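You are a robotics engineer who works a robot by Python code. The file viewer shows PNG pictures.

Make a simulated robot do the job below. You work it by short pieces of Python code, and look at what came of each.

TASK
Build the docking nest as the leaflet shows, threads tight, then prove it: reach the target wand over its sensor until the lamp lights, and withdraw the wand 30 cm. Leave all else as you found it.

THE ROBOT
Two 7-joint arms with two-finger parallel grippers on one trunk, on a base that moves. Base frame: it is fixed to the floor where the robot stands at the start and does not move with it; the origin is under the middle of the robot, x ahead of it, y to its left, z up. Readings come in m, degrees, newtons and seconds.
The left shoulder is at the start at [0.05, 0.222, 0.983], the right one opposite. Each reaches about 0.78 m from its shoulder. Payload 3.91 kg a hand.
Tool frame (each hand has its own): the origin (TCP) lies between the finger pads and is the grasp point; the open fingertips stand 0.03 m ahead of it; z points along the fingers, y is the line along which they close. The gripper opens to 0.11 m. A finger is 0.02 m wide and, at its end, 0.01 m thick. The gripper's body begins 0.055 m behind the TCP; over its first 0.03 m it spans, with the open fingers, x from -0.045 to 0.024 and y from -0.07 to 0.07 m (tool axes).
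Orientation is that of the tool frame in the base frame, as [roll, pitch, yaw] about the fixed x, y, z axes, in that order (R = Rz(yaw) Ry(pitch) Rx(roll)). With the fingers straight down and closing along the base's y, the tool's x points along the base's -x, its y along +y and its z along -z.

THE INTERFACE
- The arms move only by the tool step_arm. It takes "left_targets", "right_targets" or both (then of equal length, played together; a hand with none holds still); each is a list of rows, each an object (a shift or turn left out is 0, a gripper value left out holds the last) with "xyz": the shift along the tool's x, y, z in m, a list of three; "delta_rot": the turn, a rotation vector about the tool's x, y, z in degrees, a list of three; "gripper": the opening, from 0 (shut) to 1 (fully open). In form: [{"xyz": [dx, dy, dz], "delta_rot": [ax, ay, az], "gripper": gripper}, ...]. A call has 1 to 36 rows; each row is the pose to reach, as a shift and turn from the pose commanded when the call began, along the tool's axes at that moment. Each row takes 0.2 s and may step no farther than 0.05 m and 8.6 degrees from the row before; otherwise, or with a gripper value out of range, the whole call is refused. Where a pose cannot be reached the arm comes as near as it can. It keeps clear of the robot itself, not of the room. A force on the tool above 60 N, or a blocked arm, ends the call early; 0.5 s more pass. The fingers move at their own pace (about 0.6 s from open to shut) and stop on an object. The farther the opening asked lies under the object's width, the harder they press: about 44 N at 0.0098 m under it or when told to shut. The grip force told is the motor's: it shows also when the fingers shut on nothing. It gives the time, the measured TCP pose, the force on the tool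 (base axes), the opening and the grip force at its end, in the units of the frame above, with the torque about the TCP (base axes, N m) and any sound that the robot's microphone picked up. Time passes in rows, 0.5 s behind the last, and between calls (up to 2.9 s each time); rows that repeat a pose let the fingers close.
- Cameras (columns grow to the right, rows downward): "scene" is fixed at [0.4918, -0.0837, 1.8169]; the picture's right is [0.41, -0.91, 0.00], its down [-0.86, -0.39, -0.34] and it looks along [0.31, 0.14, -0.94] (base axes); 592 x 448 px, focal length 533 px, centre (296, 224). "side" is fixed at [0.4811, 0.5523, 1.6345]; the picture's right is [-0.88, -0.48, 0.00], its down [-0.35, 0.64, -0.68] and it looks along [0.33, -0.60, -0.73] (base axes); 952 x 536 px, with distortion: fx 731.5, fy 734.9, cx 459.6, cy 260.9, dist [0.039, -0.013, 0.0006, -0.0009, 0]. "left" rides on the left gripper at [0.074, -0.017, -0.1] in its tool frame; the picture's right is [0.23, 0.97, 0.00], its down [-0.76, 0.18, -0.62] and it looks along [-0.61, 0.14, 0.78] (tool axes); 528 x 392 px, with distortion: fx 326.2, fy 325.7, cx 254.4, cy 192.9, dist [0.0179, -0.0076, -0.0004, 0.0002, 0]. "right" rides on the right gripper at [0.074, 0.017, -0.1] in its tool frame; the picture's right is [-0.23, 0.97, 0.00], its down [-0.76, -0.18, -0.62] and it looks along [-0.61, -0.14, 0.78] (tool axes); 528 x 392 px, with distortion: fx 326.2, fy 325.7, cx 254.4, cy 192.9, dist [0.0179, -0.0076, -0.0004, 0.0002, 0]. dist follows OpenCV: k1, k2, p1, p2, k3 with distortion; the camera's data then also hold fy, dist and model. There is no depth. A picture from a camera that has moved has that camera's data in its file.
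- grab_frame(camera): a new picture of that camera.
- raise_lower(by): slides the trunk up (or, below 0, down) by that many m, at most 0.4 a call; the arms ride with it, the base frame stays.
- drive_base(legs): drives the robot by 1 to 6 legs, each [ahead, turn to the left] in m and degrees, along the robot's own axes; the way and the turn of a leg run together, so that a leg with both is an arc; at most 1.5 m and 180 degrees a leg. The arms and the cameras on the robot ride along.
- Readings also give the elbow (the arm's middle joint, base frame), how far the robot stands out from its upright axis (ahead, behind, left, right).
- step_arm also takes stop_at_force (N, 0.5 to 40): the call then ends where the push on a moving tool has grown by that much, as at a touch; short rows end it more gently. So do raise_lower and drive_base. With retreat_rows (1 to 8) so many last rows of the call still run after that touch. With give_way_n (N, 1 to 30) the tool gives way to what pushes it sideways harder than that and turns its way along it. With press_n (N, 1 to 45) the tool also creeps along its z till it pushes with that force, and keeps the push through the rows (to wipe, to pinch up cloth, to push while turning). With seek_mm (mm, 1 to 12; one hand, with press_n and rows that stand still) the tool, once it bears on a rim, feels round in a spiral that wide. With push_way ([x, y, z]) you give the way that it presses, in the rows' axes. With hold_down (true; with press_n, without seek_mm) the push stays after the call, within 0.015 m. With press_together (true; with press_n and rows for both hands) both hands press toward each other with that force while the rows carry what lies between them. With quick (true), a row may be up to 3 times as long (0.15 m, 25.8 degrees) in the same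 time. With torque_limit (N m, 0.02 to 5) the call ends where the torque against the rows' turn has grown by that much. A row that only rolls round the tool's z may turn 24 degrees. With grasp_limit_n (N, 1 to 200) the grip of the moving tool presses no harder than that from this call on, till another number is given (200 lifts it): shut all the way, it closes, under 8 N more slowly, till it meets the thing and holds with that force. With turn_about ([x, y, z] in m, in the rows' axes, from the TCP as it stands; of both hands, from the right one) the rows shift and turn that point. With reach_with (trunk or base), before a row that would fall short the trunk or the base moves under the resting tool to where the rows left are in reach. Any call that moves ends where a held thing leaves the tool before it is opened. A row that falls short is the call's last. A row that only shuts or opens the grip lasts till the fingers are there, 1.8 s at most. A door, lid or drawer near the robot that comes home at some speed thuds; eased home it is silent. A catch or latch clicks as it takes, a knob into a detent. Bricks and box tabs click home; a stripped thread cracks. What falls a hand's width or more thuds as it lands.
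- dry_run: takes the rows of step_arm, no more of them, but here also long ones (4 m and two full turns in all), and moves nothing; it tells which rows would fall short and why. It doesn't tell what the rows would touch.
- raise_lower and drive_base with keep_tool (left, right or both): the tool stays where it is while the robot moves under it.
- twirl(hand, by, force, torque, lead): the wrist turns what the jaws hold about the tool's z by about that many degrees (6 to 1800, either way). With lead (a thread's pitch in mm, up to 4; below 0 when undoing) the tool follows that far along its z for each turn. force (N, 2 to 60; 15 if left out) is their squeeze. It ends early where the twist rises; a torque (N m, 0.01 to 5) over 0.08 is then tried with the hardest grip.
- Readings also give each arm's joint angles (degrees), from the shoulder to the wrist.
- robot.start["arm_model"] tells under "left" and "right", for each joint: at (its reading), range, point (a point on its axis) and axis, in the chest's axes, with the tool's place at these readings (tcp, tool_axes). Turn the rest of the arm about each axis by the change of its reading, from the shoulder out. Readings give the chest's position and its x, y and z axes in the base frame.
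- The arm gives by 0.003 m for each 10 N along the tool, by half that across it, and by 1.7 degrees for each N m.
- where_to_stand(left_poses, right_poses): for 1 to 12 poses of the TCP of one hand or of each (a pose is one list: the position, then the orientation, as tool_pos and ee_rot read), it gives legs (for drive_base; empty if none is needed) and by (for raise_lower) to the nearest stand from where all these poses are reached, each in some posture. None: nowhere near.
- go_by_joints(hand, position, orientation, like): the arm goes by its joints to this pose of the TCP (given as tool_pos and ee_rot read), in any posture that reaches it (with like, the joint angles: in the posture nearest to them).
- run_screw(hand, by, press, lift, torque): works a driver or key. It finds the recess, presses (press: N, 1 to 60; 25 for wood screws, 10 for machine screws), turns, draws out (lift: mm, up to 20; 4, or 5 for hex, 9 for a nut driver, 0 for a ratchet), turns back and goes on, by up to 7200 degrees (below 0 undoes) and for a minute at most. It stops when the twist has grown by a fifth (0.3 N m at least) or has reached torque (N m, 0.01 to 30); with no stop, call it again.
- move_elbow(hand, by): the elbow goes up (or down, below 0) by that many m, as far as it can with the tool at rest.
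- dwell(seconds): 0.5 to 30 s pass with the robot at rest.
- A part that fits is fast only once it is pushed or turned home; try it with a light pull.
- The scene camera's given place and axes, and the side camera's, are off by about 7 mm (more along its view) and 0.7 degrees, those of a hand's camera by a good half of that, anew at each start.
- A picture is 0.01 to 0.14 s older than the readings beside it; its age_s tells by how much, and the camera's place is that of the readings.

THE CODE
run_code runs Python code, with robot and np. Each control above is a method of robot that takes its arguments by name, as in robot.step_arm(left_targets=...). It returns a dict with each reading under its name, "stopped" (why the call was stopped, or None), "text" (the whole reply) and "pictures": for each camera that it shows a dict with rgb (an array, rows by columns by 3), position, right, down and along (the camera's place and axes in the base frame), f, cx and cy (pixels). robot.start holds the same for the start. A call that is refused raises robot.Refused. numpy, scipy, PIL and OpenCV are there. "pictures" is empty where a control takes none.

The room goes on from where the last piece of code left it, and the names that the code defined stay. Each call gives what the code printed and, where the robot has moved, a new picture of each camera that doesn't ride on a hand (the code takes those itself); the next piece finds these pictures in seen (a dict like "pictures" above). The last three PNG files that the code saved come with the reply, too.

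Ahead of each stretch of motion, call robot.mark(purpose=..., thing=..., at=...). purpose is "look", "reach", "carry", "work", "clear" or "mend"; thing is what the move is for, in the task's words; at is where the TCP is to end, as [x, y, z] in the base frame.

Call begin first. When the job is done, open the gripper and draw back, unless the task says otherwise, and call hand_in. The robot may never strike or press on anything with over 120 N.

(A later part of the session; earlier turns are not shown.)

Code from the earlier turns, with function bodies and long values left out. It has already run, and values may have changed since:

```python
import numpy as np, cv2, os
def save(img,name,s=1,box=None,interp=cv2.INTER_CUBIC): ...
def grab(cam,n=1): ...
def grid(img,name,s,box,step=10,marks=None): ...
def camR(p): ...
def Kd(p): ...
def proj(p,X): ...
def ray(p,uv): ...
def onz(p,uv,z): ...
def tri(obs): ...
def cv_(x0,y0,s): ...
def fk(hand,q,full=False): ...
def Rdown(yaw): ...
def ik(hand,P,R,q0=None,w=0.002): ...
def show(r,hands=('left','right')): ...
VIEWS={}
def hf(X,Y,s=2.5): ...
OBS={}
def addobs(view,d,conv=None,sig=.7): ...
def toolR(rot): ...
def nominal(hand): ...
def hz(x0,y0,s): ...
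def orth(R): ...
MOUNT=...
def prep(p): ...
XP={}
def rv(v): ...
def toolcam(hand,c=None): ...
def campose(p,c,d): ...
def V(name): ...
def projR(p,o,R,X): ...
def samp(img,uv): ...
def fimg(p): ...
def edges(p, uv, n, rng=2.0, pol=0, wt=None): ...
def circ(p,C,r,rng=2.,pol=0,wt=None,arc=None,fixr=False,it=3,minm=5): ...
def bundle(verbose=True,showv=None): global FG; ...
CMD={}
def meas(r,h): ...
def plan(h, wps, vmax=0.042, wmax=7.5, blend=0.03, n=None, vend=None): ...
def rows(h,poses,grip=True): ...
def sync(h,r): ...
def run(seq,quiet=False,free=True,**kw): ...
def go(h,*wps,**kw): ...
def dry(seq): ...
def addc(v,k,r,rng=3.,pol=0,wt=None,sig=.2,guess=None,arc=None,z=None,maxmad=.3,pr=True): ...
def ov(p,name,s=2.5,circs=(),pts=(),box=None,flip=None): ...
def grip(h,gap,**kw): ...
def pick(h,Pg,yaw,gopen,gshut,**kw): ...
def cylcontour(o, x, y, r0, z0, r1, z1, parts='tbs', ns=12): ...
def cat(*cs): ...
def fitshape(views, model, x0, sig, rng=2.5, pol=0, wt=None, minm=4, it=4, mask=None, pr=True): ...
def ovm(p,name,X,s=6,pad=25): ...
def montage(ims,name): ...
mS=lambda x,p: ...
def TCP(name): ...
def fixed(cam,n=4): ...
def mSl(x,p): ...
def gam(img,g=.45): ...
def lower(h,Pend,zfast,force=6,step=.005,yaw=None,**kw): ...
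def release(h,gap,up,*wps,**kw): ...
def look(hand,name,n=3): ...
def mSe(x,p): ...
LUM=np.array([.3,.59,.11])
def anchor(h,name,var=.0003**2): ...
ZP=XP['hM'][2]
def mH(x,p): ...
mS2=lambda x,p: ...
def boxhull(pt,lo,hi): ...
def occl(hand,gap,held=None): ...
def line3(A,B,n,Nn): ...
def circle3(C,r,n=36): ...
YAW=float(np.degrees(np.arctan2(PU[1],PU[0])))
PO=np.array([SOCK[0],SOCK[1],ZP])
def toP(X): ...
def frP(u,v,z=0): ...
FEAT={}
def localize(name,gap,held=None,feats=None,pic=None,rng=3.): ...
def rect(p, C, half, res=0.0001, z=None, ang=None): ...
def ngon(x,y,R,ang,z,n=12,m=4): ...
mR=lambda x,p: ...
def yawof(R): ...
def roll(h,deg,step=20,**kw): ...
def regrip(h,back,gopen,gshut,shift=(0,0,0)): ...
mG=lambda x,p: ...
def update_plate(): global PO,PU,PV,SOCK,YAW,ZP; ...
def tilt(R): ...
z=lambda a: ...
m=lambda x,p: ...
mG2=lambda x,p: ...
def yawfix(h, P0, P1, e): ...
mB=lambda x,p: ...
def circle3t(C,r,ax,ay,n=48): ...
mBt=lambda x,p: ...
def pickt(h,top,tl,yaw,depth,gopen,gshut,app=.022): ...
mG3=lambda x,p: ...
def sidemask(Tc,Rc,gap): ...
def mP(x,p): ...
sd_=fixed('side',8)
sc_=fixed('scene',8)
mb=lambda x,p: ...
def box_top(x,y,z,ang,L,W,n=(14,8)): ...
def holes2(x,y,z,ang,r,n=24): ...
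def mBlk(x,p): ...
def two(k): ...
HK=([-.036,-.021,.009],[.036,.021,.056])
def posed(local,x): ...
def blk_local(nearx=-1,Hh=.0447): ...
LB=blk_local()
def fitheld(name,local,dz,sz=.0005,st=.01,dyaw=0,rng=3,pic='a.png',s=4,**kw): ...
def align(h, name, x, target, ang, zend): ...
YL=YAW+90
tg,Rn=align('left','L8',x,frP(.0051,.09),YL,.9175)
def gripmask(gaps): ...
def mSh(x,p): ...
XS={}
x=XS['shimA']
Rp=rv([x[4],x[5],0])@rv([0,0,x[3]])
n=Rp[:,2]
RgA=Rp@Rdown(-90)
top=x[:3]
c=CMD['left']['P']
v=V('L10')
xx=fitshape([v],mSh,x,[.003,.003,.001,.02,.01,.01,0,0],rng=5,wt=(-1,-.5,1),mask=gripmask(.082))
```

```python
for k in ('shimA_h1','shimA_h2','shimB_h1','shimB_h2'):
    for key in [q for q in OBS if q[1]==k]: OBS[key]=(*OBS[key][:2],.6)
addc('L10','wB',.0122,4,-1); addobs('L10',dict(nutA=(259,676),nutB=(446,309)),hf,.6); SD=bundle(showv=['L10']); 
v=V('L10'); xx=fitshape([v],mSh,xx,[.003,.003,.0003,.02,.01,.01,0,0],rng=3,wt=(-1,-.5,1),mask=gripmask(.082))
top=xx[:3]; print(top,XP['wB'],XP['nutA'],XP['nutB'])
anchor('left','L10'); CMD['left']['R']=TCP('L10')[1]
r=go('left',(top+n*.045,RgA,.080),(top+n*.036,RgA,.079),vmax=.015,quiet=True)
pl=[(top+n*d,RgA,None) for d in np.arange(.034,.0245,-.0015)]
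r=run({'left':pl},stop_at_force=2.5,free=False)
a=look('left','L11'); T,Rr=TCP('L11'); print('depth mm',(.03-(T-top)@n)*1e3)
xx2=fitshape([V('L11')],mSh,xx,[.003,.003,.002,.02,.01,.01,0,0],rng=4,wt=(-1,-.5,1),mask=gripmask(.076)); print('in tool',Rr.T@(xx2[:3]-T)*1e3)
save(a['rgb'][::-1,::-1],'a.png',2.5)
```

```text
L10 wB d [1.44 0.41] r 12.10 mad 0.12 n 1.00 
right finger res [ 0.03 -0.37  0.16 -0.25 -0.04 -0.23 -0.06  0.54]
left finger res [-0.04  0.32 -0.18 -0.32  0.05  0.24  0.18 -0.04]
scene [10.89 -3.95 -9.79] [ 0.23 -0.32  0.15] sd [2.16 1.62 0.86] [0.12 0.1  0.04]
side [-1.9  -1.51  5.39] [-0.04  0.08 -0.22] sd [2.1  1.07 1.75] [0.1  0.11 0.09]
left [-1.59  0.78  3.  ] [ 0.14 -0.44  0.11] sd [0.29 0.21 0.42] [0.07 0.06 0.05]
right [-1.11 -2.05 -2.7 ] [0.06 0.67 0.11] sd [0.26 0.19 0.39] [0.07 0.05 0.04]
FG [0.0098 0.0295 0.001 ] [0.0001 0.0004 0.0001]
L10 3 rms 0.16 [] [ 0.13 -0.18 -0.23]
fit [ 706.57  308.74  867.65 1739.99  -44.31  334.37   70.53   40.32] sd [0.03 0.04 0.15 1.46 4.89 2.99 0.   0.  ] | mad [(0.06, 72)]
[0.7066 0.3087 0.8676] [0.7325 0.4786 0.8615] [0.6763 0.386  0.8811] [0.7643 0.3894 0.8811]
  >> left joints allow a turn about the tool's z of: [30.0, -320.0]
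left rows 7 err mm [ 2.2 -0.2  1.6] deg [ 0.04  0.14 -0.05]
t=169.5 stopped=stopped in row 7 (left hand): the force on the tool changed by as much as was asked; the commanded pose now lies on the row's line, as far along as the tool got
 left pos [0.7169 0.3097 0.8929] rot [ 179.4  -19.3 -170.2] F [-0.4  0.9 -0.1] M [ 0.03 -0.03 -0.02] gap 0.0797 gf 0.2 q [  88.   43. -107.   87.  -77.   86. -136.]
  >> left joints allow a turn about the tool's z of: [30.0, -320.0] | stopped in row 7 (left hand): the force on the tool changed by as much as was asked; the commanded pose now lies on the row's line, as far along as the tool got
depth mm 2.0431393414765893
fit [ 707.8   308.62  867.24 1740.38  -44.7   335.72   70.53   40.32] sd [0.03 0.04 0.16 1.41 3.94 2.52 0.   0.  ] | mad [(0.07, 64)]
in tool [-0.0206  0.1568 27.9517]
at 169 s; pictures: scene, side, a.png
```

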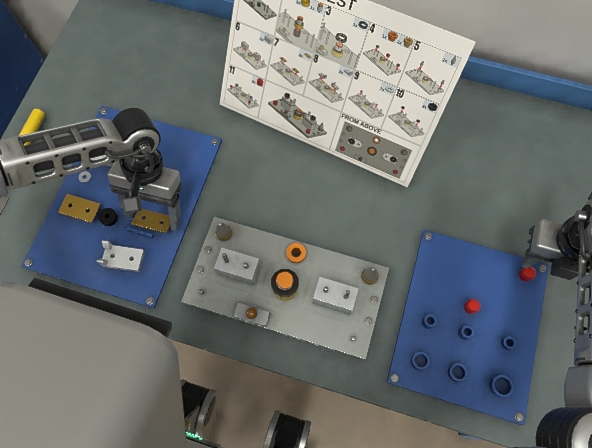

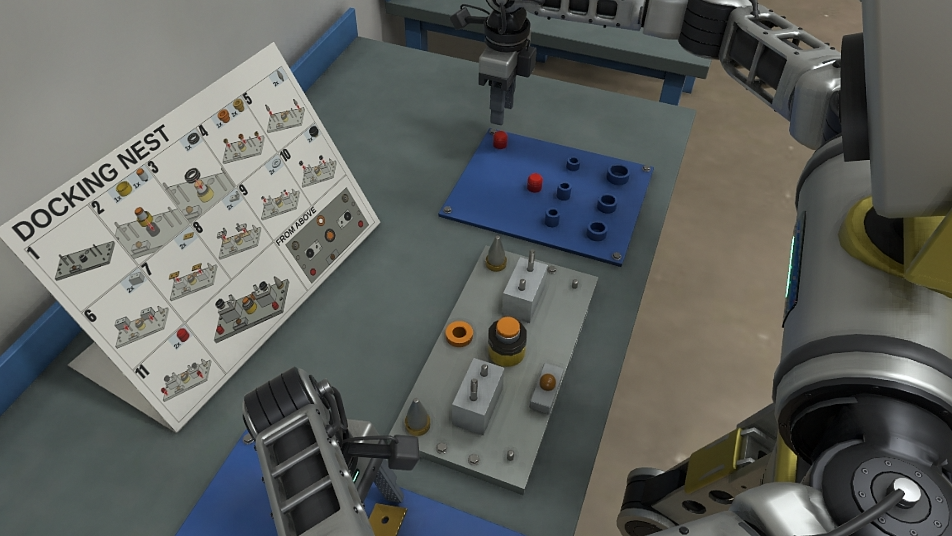

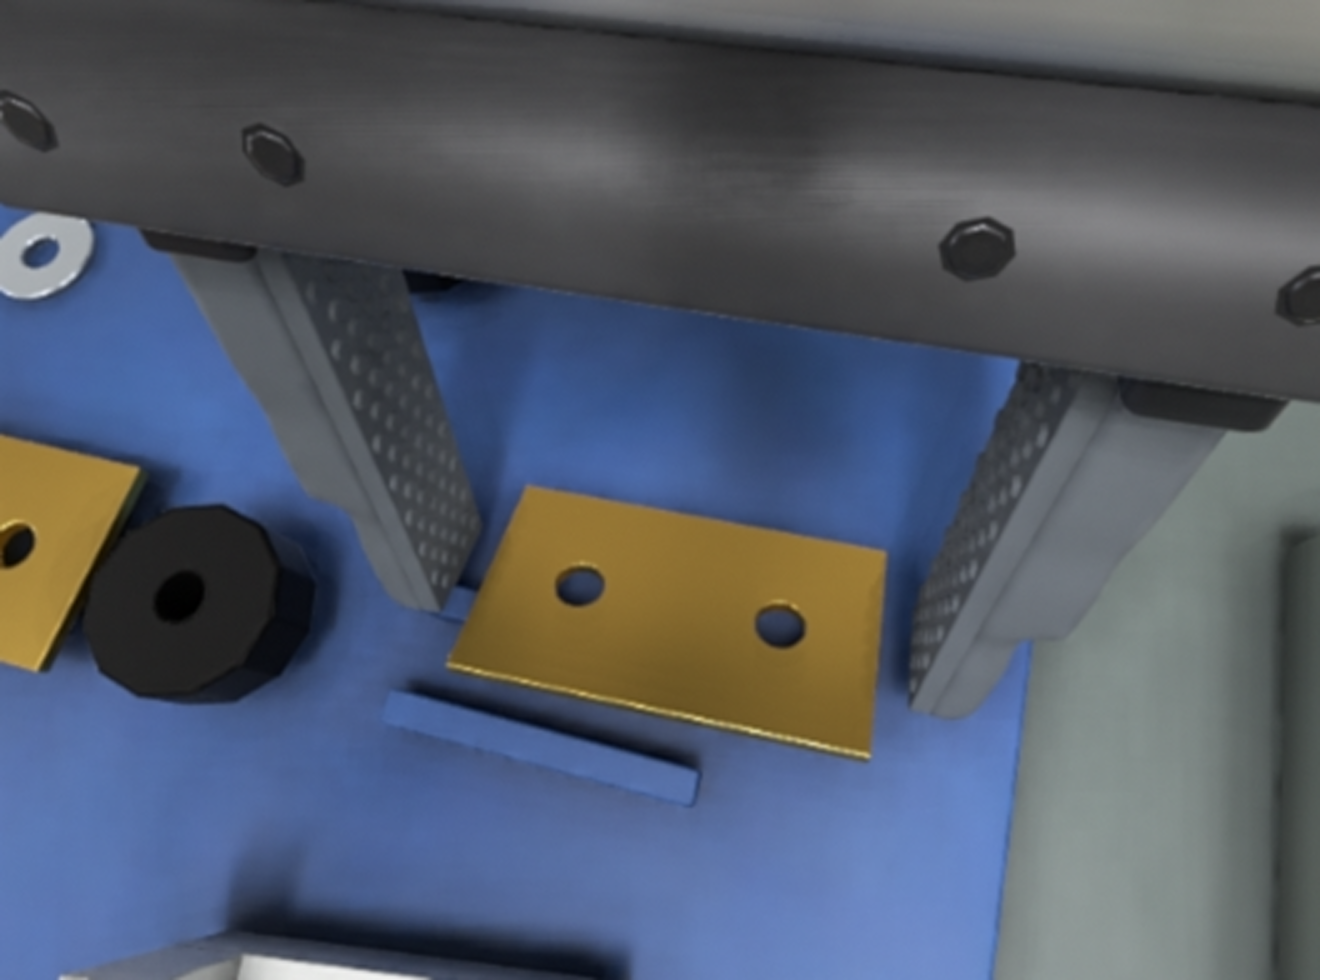

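```python
c=CMD['left']; c['R']=RgA.copy(); c['P']=T.copy()
Pq=T-n*.0006
r=run({'left':[(Pq,RgA,c['g']),(Pq,RgA,.064/.11)]},free=False)
a=look('left','L12'); save(a['rgb'][::-1,::-1],'a.png',2)
T,Rr=TCP('L12'); xx2=fitshape([V('L12')],mSh,xx2,[.003,.003,.002,.02,.03,.03,0,0],rng=4,wt=(-1,-.5,1),mask=gripmask(.070)); print('in tool',Rr.T@(xx2[:3]-T)*1e3,np.degrees(xx2[3:6]))
```

```text
left rows 2 err mm [ 0.3 -0.1 -0.3] deg [ 0.13  0.15 -0.09]
t=170.1 stopped=None
 left pos [0.7171 0.3096 0.8928] rot [ 179.3  -19.3 -170.2] F [1.2 0.2 1.7] M [0.07 0.   0.02] gap 0.0692 gf 24.0 q [  88.   43. -107.   87.  -77.   86. -136.]
  >> left joints allow a turn about the tool's z of: [30.0, -320.0]
fit [ 707.92  308.59  867.33 1740.17  -36.18  332.77   70.53   40.32] sd [0.04 0.07 0.22 2.18 5.75 2.95 0.   0.  ] | mad [(0.06, 49)]
in tool [ 0.1788  0.1755 27.7753] [99.7044 -2.0731 19.0664]
at 170 s; pictures: scene, side, a.png
```

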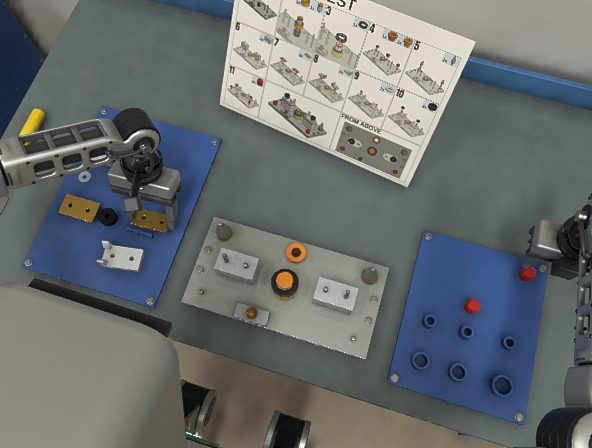

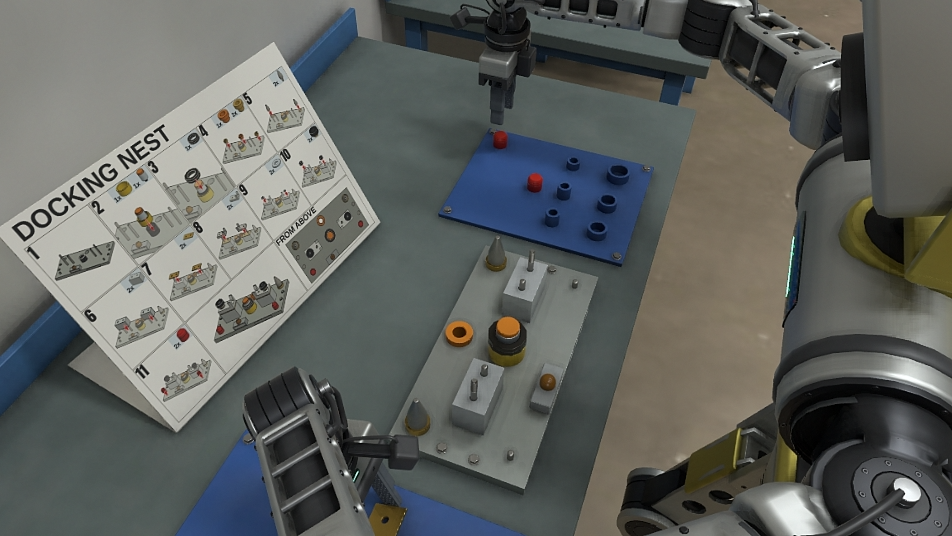

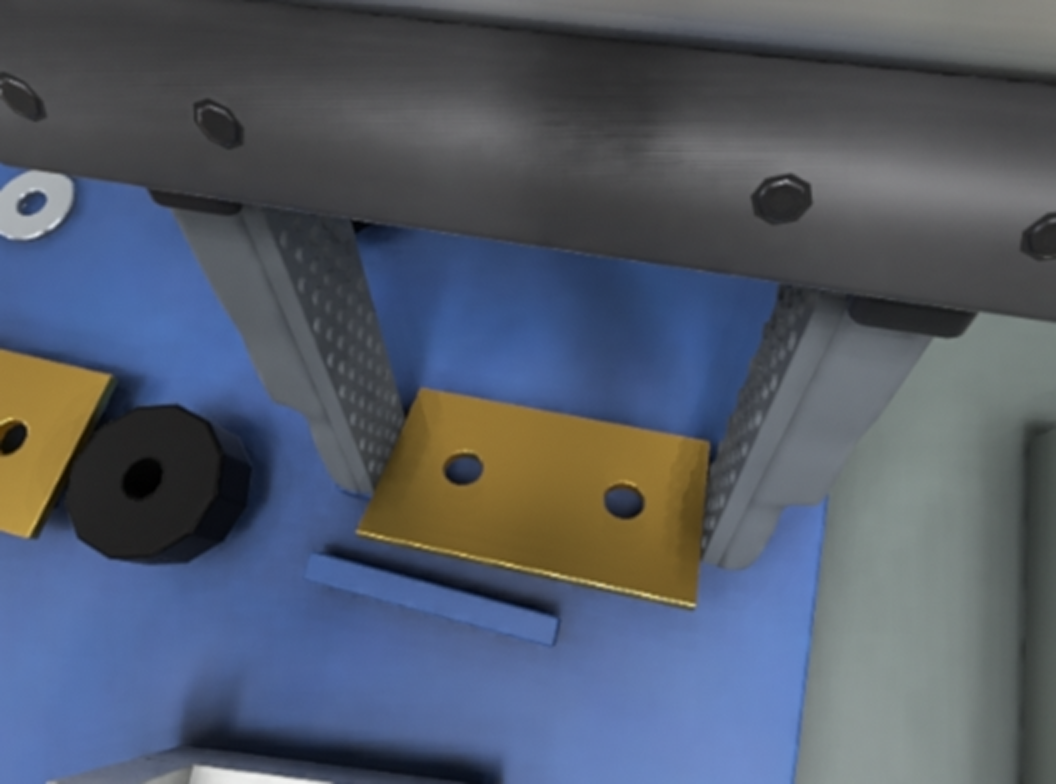

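```python
K=frP(.0051,.09); c=CMD['left']['P'].copy()
robot.mark(purpose='carry',thing='shim',at=[K[0],K[1],.941])
r=go('left',(c+n*.025,),([c[0]+.005,c[1]-.02,.985],YAW),([K[0]+.003,K[1]+.03,1.003],),([K[0],K[1],.998],),([K[0],K[1],.986],),blend=.015,vmax=.03)
b=look('left','L13'); HSH=([-.021,-.036,.026],[.021,.036,.032])
ov(V('L13'),'b.png',2.5)
```

```text
left rows 12 err mm [-0.1 -0.5 -0.8] deg [ 0.19  0.12 -0.02]
t=172.9 stopped=None
 left pos [0.6873 0.1168 0.9852] rot [ 179.8   -0.1 -172.8] F [ 0.2  0.3 -1.3] M [ 0.   -0.02  0.02] gap 0.0692 gf 24.1 q [  99.   24. -100.  110.  -84.   82.  -96.]
  >> left joints allow a turn about the tool's z of: [70.0, -270.0]
at 173 s; pictures: scene, side, b.png
```

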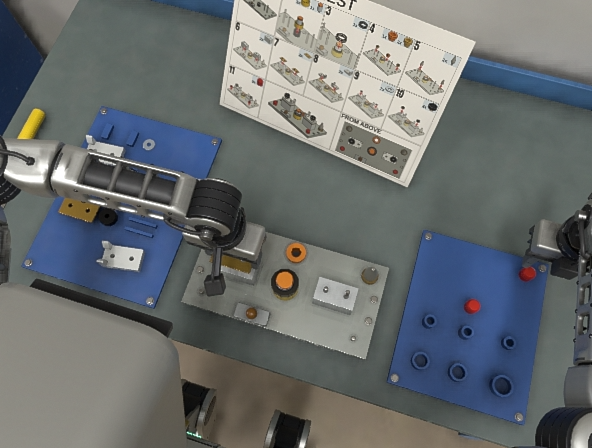

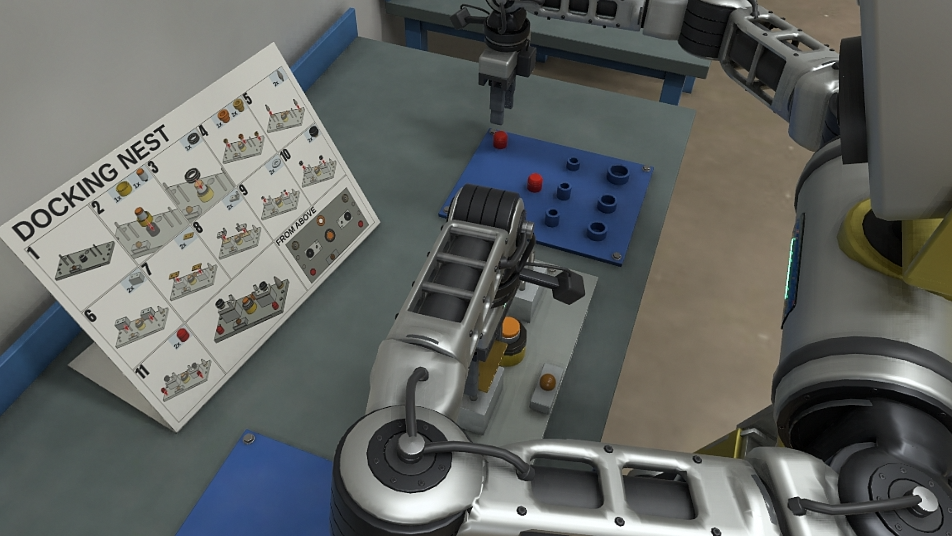

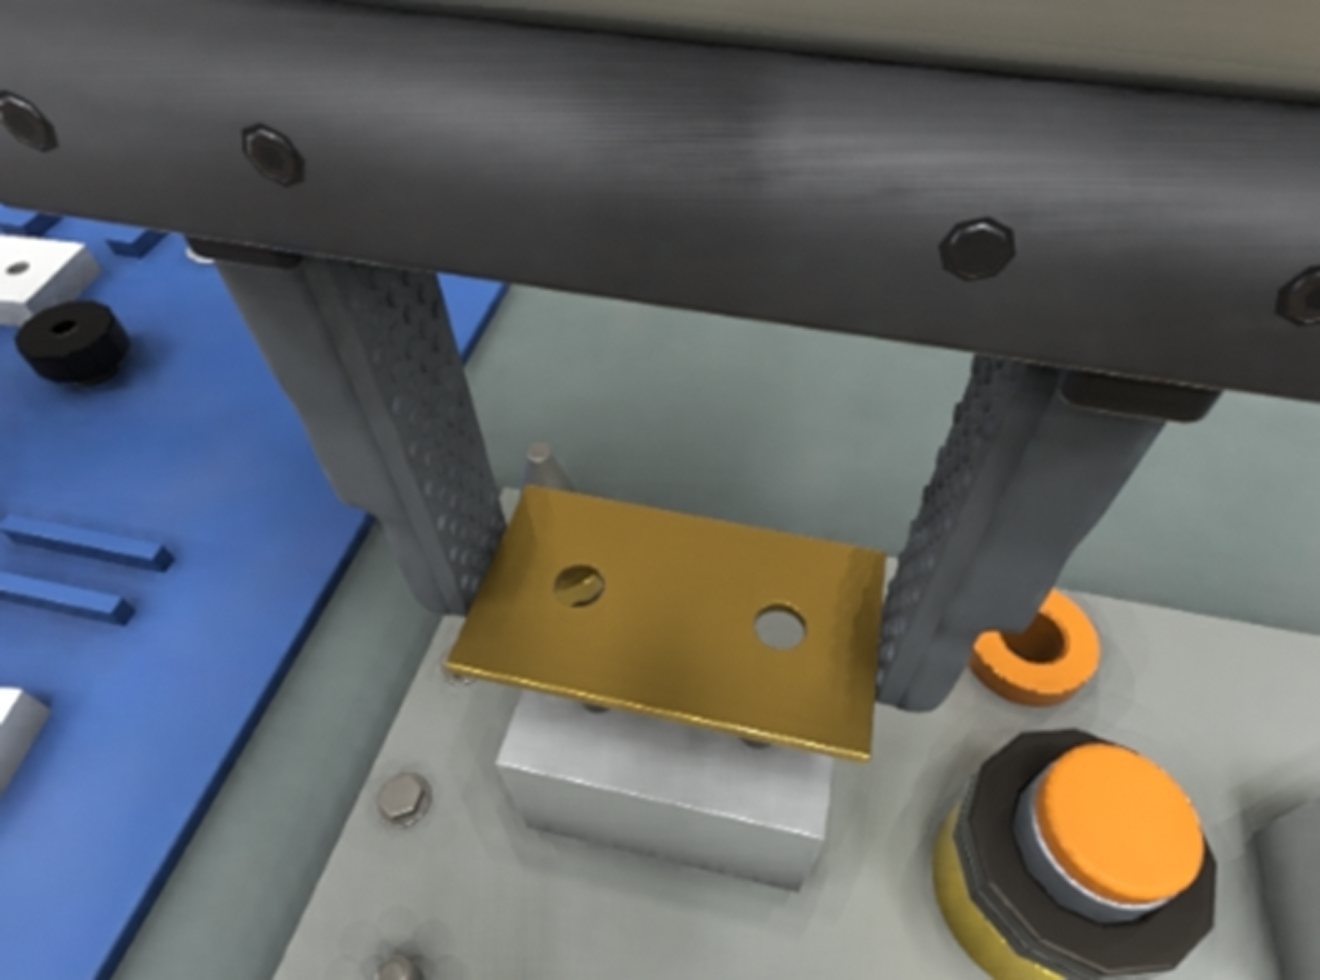

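```python
update_plate(); YL=YAW+90; YB=YAW-180
sc_=V(sc_); sd_=V(sd_)
mTop=lambda x,p: cylcontour(p['position'],x[0],x[1],x[2],x[3]-.005,x[2],x[3],'t')
scn=fixed('scene',6)
xSn=fitshape([sc_,sd_,scn,V('L13')],mTop,[PO[0],PO[1],.0148,ZP+.052],[.001,.001,.0005,.001],rng=2.5,wt=-LUM); print(toP(xSn[[0,1,3]])*1e3)
H=frP(.0649,0); xGr=fitshape([sc_,sd_,scn,V('R39'),V('R31')],mG3,[H[0],H[1],.018,ZP+.0095,.009],[.001,.001,.0005,.001,.001],rng=2.5,wt=(-.3,0,1)); print(toP(xGr[[0,1,3]])*1e3)
FEAT['sens']=(lambda o: cylcontour(o,PO[0],PO[1],xSn[2],xSn[3]-.005,xSn[2],xSn[3],'t'),-LUM)
FEAT['grom']=(lambda o: cylcontour(o,xGr[0],xGr[1],xGr[2],xGr[3]-xGr[4],xGr[2],xGr[3],'tbs',ns=3),np.array([-.3,0,1]))
T,Rr=localize('L13',.07,HSH,pic='b.png')
LS=cat(box_top(0,0,0,0,.0703,.0402,(22,14)),holes2(0,0,-.001,0,.0043))
x=fitheld('L13',LS,.0278,dyaw=90,sz=.0004,pic='a.png')
```

```text
[0.6937 0.0274 0.8659] 7.227164826252524 0.28022023503511656
fit [694.06  27.61  14.68 917.66] sd [0.12 0.1  0.06 0.29] | mad [(0.73, 7), (0.65, 5), (0.14, 30), (0.15, 30)]
[ 0.4319  0.1166 51.7958]
fit [758.22  36.08  17.89 875.38   9.18] sd [0.07 0.09 0.05 0.12 0.15] | mad [(0.67, 24), (0.59, 26), (0.46, 71), (0.18, 51), (0.13, 42)]
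[65.1411  0.4468  9.5165]
L13 TCP [0.6871 0.1167 0.9847] plate mm [  4.74  89.35 118.88] rpy [ 0.14  0.11 -0.07] d [ 0.   -0.5  -0.65] sd [0.22 0.18 0.2 ] cmd-act [0.24 0.38 0.84]
    {'eF': (9, 0.6, 0.6), 'sens': (30, -0.09, 0.22), 'grom': (24, -0.07, 0.16), 'eL': (22, -0.13, 0.13)}
fit [ 687.47  116.86  957.   1700.34   12.73   33.59] sd [0.07 0.04 0.12 2.38 4.61 2.44] | mad [(0.16, 109)]
  part: plate mm [ 5.12 89.49 91.13] yaw-plate 90.2 tilt [0.73 1.92] in hand [-0.42  0.06 27.75]
at 173 s; pictures: b.png, a.png
```

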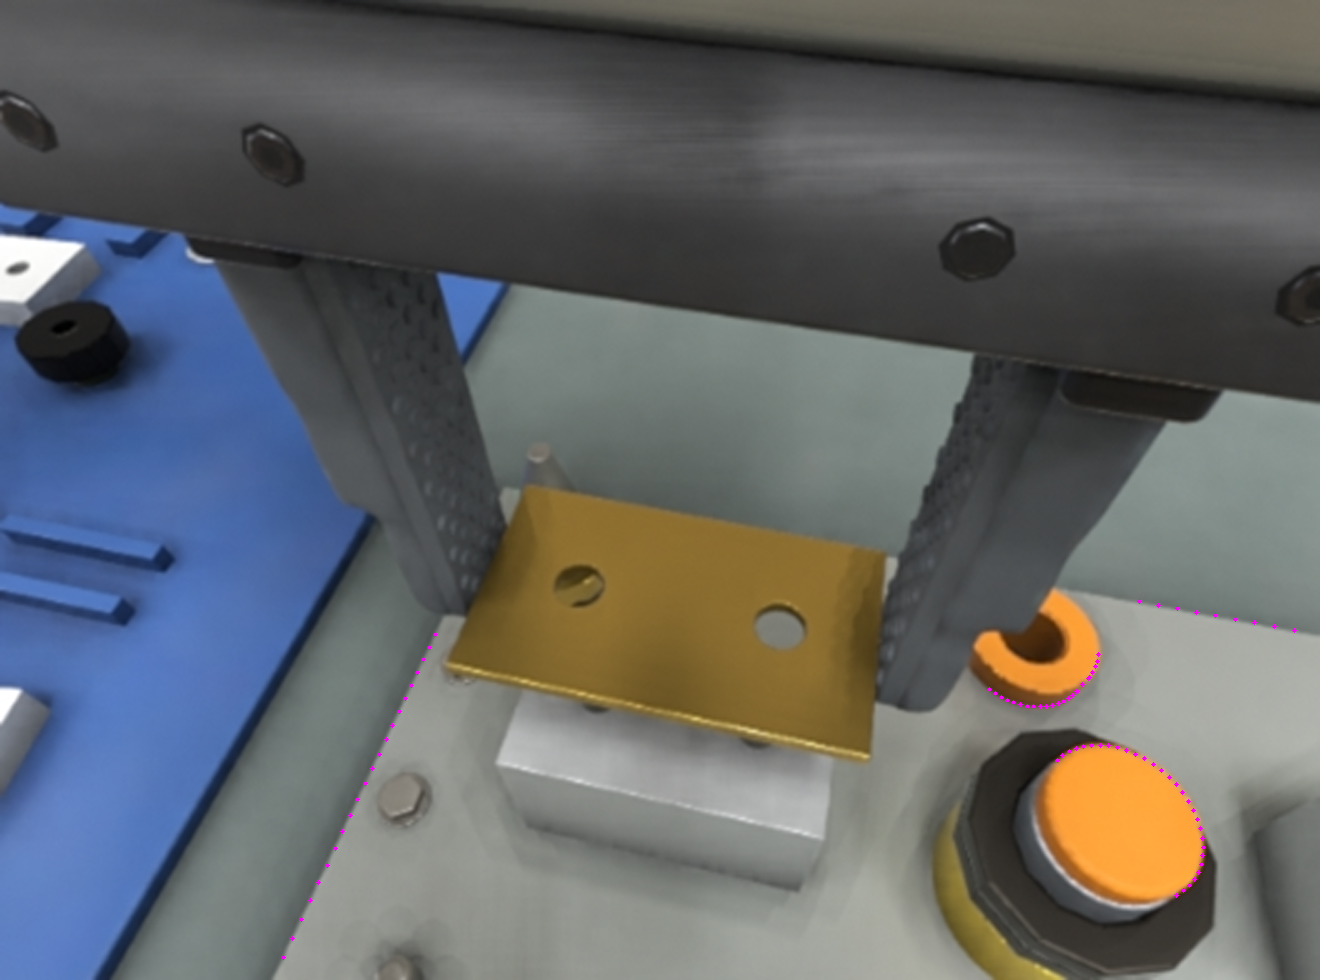

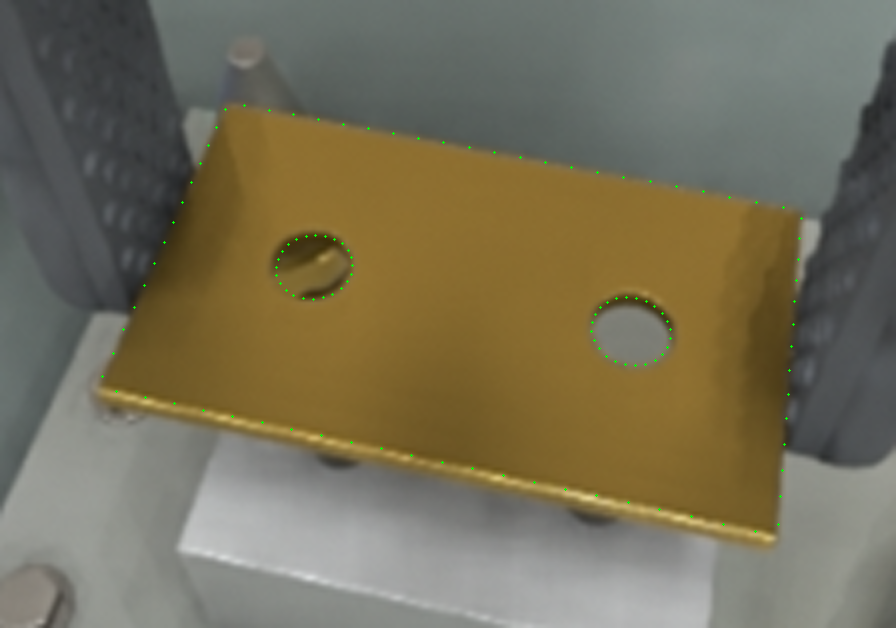

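```python
def plate_sil(x,p,L,W,t,rh,ends=True):
    # outline of a flat two-hole plate (top centre x[:3], heading x[3], tilts x[4:6]) as the camera sees it
    R=rv([x[4],x[5],0])@rv([0,0,x[3]]); o=R.T@(p['position']-x[:3]); A=np.array; parts=[]
    for s in (1,-1):
        z=-t if s*o[1]>W/2 else 0; parts.append(line3(A([L/2,s*W/2,z]),A([-L/2,s*W/2,z]),22,A([0,s,0.])))
        if ends: z=-t if s*o[0]>L/2 else 0; parts.append(line3(A([s*L/2,W/2,z]),A([s*L/2,-W/2,z]),12,A([s,0,0.])))
        if rh:
            c=cylcontour(o,s*.018,0,rh,-t,rh,0,'nf'); keep=np.r_[np.arange(6,24),np.arange(36,54)]; parts.append(tuple(a[keep] for a in c))
    return posed(cat(*parts),x)
mS3=lambda x,p: plate_sil(x,p,x[6],x[7],x[8],x[9])
v=V('L13'); t=np.radians(tilt(Rr)[0])
xs3=fitshape([v],mS3,np.r_[T+Rr@[0,0,.0278],np.radians(yawof(Rr)+90),t,.070,.040,.002,.0045],[.002,.002,.0003,.02,.004,.004,.0002,.0002,.001,.0004],rng=2.5,mask=gripmask(.068))
print(toP(xs3[:3])*1e3,np.degrees(xs3[3])-YAW,np.degrees(xs3[4:6]),Rr.T@(xs3[:3]-T)*1e3)
ovm(v,'a.png',mS3(xs3,v)[0],5)
```

```text
fit [ 686.39  116.63  958.9  1705.89   35.15  -60.74   69.97   36.82    1.88    4.7 ] sd [ 0.15  0.06  0.29  3.49  6.9  12.69  0.16  0.24  0.32  0.09] | mad [(0.09, 118)]
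[ 4.0149 89.3927 93.0375] 90.51290319363173 [ 2.0137 -3.4801] [ 0.685  -0.0305 25.843 ]
at 173 s; pictures: a.png
```

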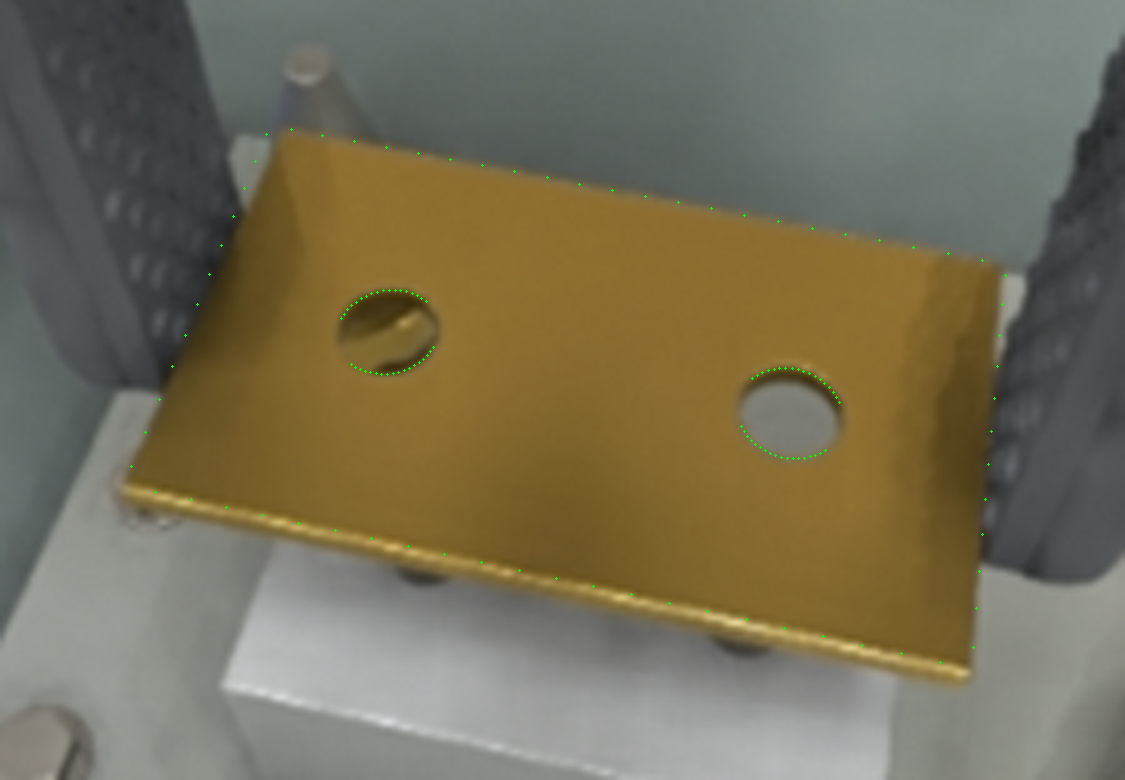

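```python
BR=np.array([-.8,-.2,1.])
def plate_out(x,p,L=.070,W=.040,t=.002): return plate_sil(x,p,L,W,t,0)
def fitshim(name,dyaw,dz=.0278,gap=.068,pic='a.png',dims=False):
    T,Rr=TCP(name); v=V(name); t=np.radians(tilt(Rr)[0])
    m=lambda x,p: plate_out(x,p,x[6],x[7])
    x=fitshape([v],m,np.r_[T+Rr@[0,0,dz],np.radians(yawof(Rr)+dyaw),t,.0703,.0402],[.002,.002,.0005,.02,.003,.003,.0001,.0001],rng=3,wt=BR,minm=3)
    print('  part: plate mm',np.round(toP(x[:3])*1e3,2),'yaw-plate',round(np.degrees(x[3])-YAW,2),'tilt',np.round(np.degrees(x[4:6]),2),'in hand',np.round(Rr.T@(x[:3]-T)*1e3,2))
    if pic: ovm(v,pic,cat(m(x,v),posed(holes2(0,0,0,0,.0045),x))[0],5)
    return x
x=fitshim('L12',90,pic=None); x=fitshim('L13',90)
```

```text
fit [ 708.09  308.59  867.53 1736.54  -42.79  333.82   70.36   39.8 ] sd [0.05 0.06 0.26 1.43 3.35 2.96 0.11 0.11] | mad [(0.09, 68)]
  part: plate mm [ 49.69 277.1    1.67] yaw-plate 92.27 tilt [-2.45 19.13] in hand [ 0.08  0.16 27.53]
fit [ 687.02  116.93  956.89 1694.47    6.36    3.47   70.34   40.12] sd [0.11 0.06 0.2  2.34 4.4  3.15 0.1  0.09] | mad [(0.09, 68)]
  part: plate mm [ 4.68 89.61 91.03] yaw-plate 89.86 tilt [0.36 0.2 ] in hand [ 0.02  0.18 27.85]
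at 173 s; pictures: a.png
```

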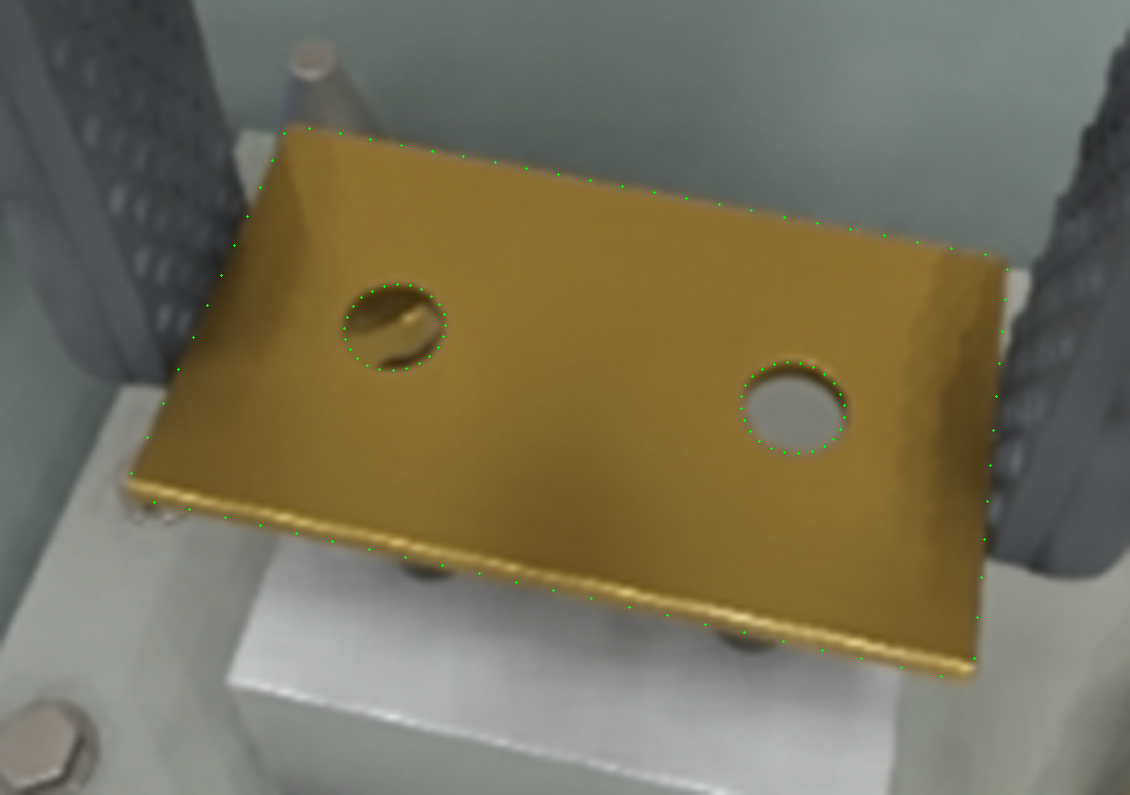

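```python
x[4:6]=np.radians(tilt(Rr)[0])
tg,Rn=align('left','L13',x,frP(.0051,.09),YL,.9385)
r=lower('left',tg,1.1,force=4,step=.004,yaw=Rn)
b=look('left','L14'); T,Rr=localize('L14',.07,HSH,pic='b.png'); x=fitshim('L14',90,pic=None)
```

```text
shift mm [0.32 0.51] turn [-0.14 -0.11  0.14]
left rows 12 err mm [-0.  -0.1  3.2] deg [ 0.13 -0.28 -0.  ]
t=176.0 stopped=stopped in row 12 (left hand): the force on the tool changed by as much as was asked; the commanded pose now lies on the row's line, as far along as the tool got
 left pos [0.6874 0.1171 0.9417] rot [ 179.9    0.3 -172.7] F [-0.6 -0.4  0.4] M [-0.06 -0.01  0.  ] gap 0.0692 gf 23.6 q [  95.   23. -104.  109.  -90.   77.  -94.]
  >> left joints allow a turn about the tool's z of: [70.0, -260.0] | stopped in row 12 (left hand): the force on the tool changed by as much as was asked; the commanded pose now lies on the row's line, as far along as the tool got
L14 TCP [0.6875 0.117  0.9409] plate mm [ 5.18 89.65 75.08] rpy [ 0.19 -0.26  0.02] d [ 0.12  0.24 -0.86] sd [0.22 0.16 0.21] cmd-act [-0.08  0.15  0.76]
    {'eF': (24, 0.11, 0.13), 'sens': (12, -0.02, 0.43), 'grom': (17, 0.0, 0.24), 'eL': (21, -0.08, 0.08)}
fit [ 687.58  117.27  913.13 1697.1    10.54   -2.88   70.34   39.95] sd [0.13 0.06 0.22 2.46 5.25 3.47 0.1  0.12] | mad [(0.09, 62)]
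  part: plate mm [ 5.28 89.89 47.26] yaw-plate 90.01 tilt [ 0.6  -0.16] in hand [ 0.03  0.16 27.81]
at 176 s; pictures: scene, side, b.png
```

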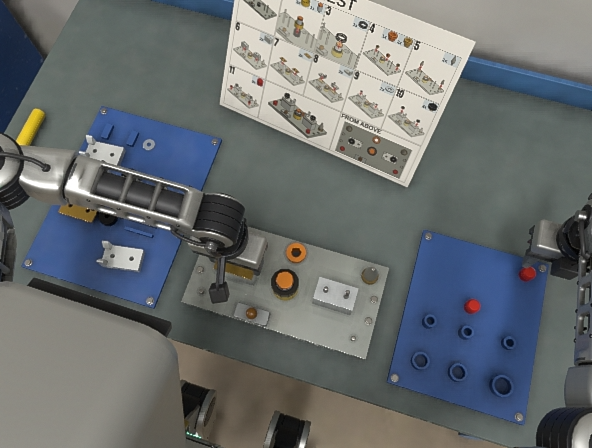

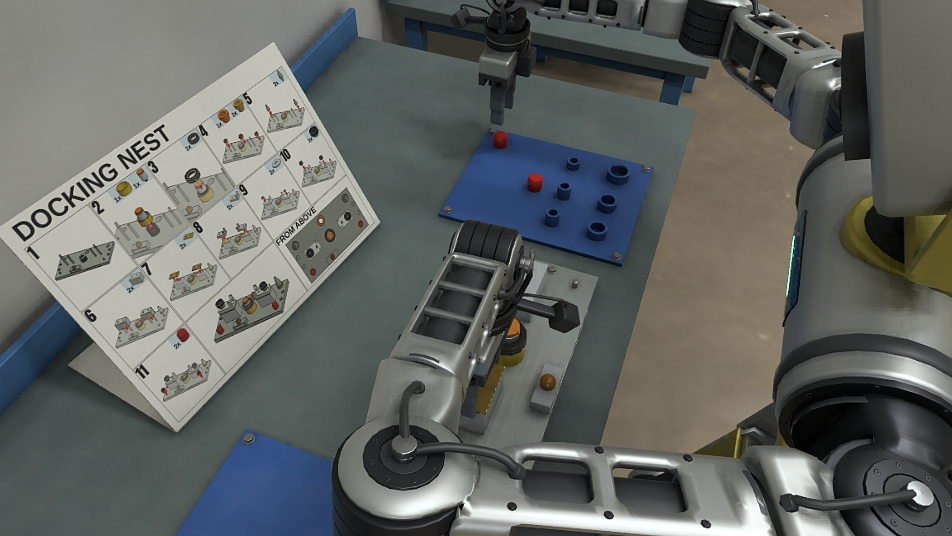

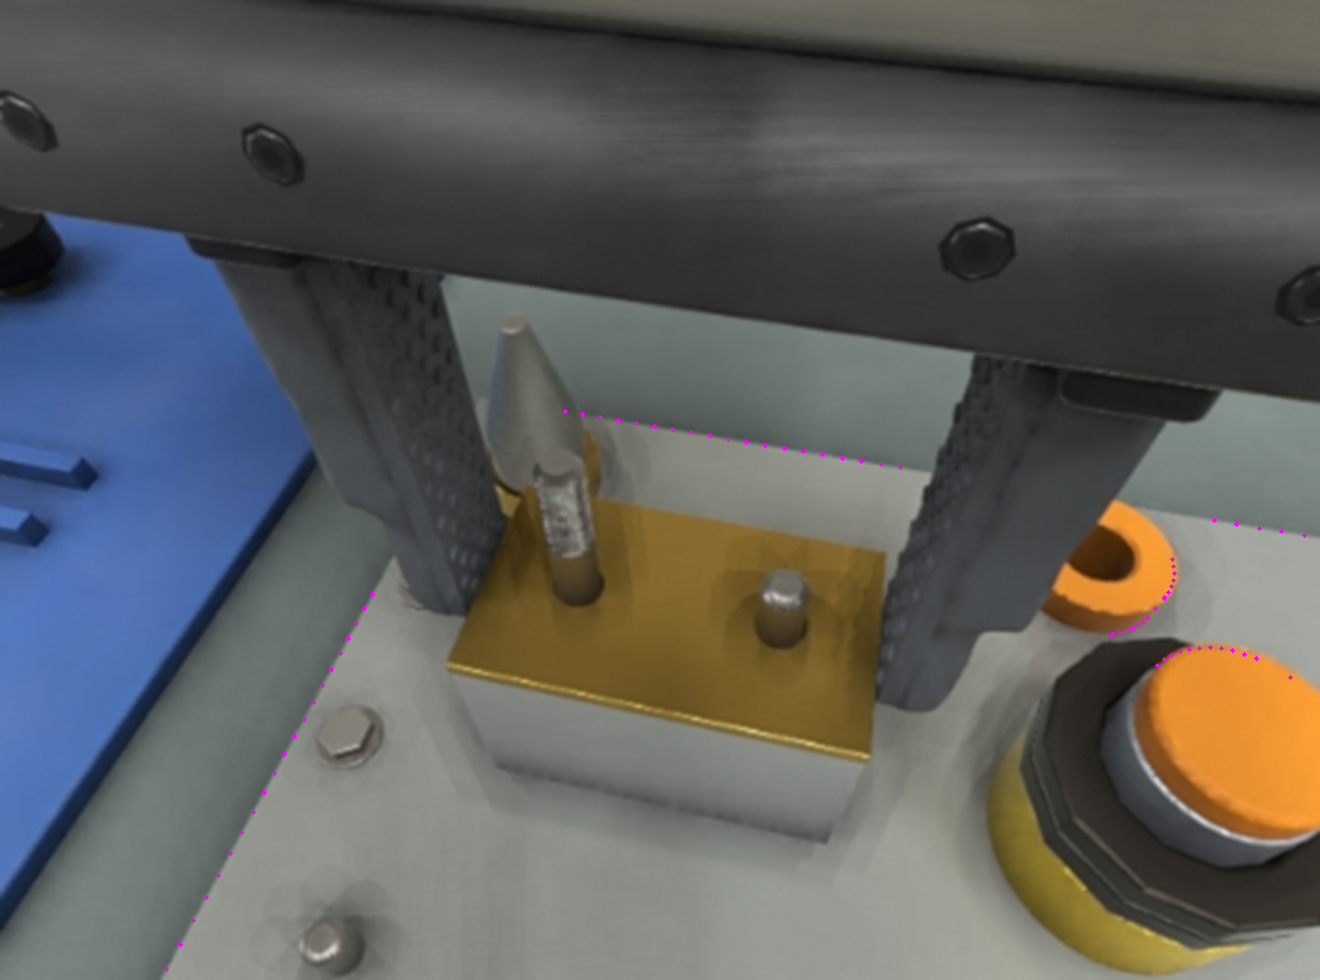

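```python
anchor('left','L14')
x=XS['shimB']; top=x[:3]; ys=np.degrees(x[3]); c=CMD['left']['P']
robot.mark(purpose='reach',thing='shim',at=[top[0],top[1],top[2]+.027])
r=release('left',.079,.055,([c[0]-.003,c[1]+.05,1.0],YAW+12,.075),([top[0],top[1]-.03,.98],ys-4,.056),([top[0],top[1],.93],ys,.054),blend=.02)
a=look('left','L15'); v=V('L15')
addc('L15','wB',.0122,4,-1); addobs('L15',{},hf)
m=lambda x,p: plate_out(x,p,x[6],x[7])
xx=fitshape([v],m,np.r_[x[:4],0,0,.0703,.0402],[.003,.003,.001,.02,.003,.003,.0001,.0001],rng=5,wt=BR,minm=3); print((xx-x)[:3]*1e3,np.degrees(xx[3:6]),TCP('L15')[0],CMD['left']['P'])
ov(v,'a.png',2.5,pts=[m(xx,v)[0]])
```

```text
left rows 18 err mm [-0.7  1.7  1.6] deg [-0.21  0.07  0.03]
t=180.3 stopped=None
 left pos [0.67   0.4499 0.9316] rot [179.9  -0.2 -82.7] F [ 0.1 -0.5  1. ] M [-0.01  0.    0.02] gap 0.0540 gf 0.1 q [  96.   75. -108.  106.  -92.   77.  -59.]
  >> left joints allow a turn about the tool's z of: [110.0, -230.0]
L15 wB d [-1.83  1.31] r 11.95 mad 0.09 n 1.00 
fit [ 670.88  449.39  869.64 1699.37    0.44    1.47   70.27   40.42] sd [0.06 0.13 0.34 1.24 2.9  3.2  0.1  0.11] | mad [(0.1, 68)]
[0.1721 1.2167 0.6877] [97.3665  0.0253  0.0842] [0.6698 0.4502 0.9314] [0.6706 0.4485 0.9303]
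at 180 s; pictures: scene, side, a.png
```

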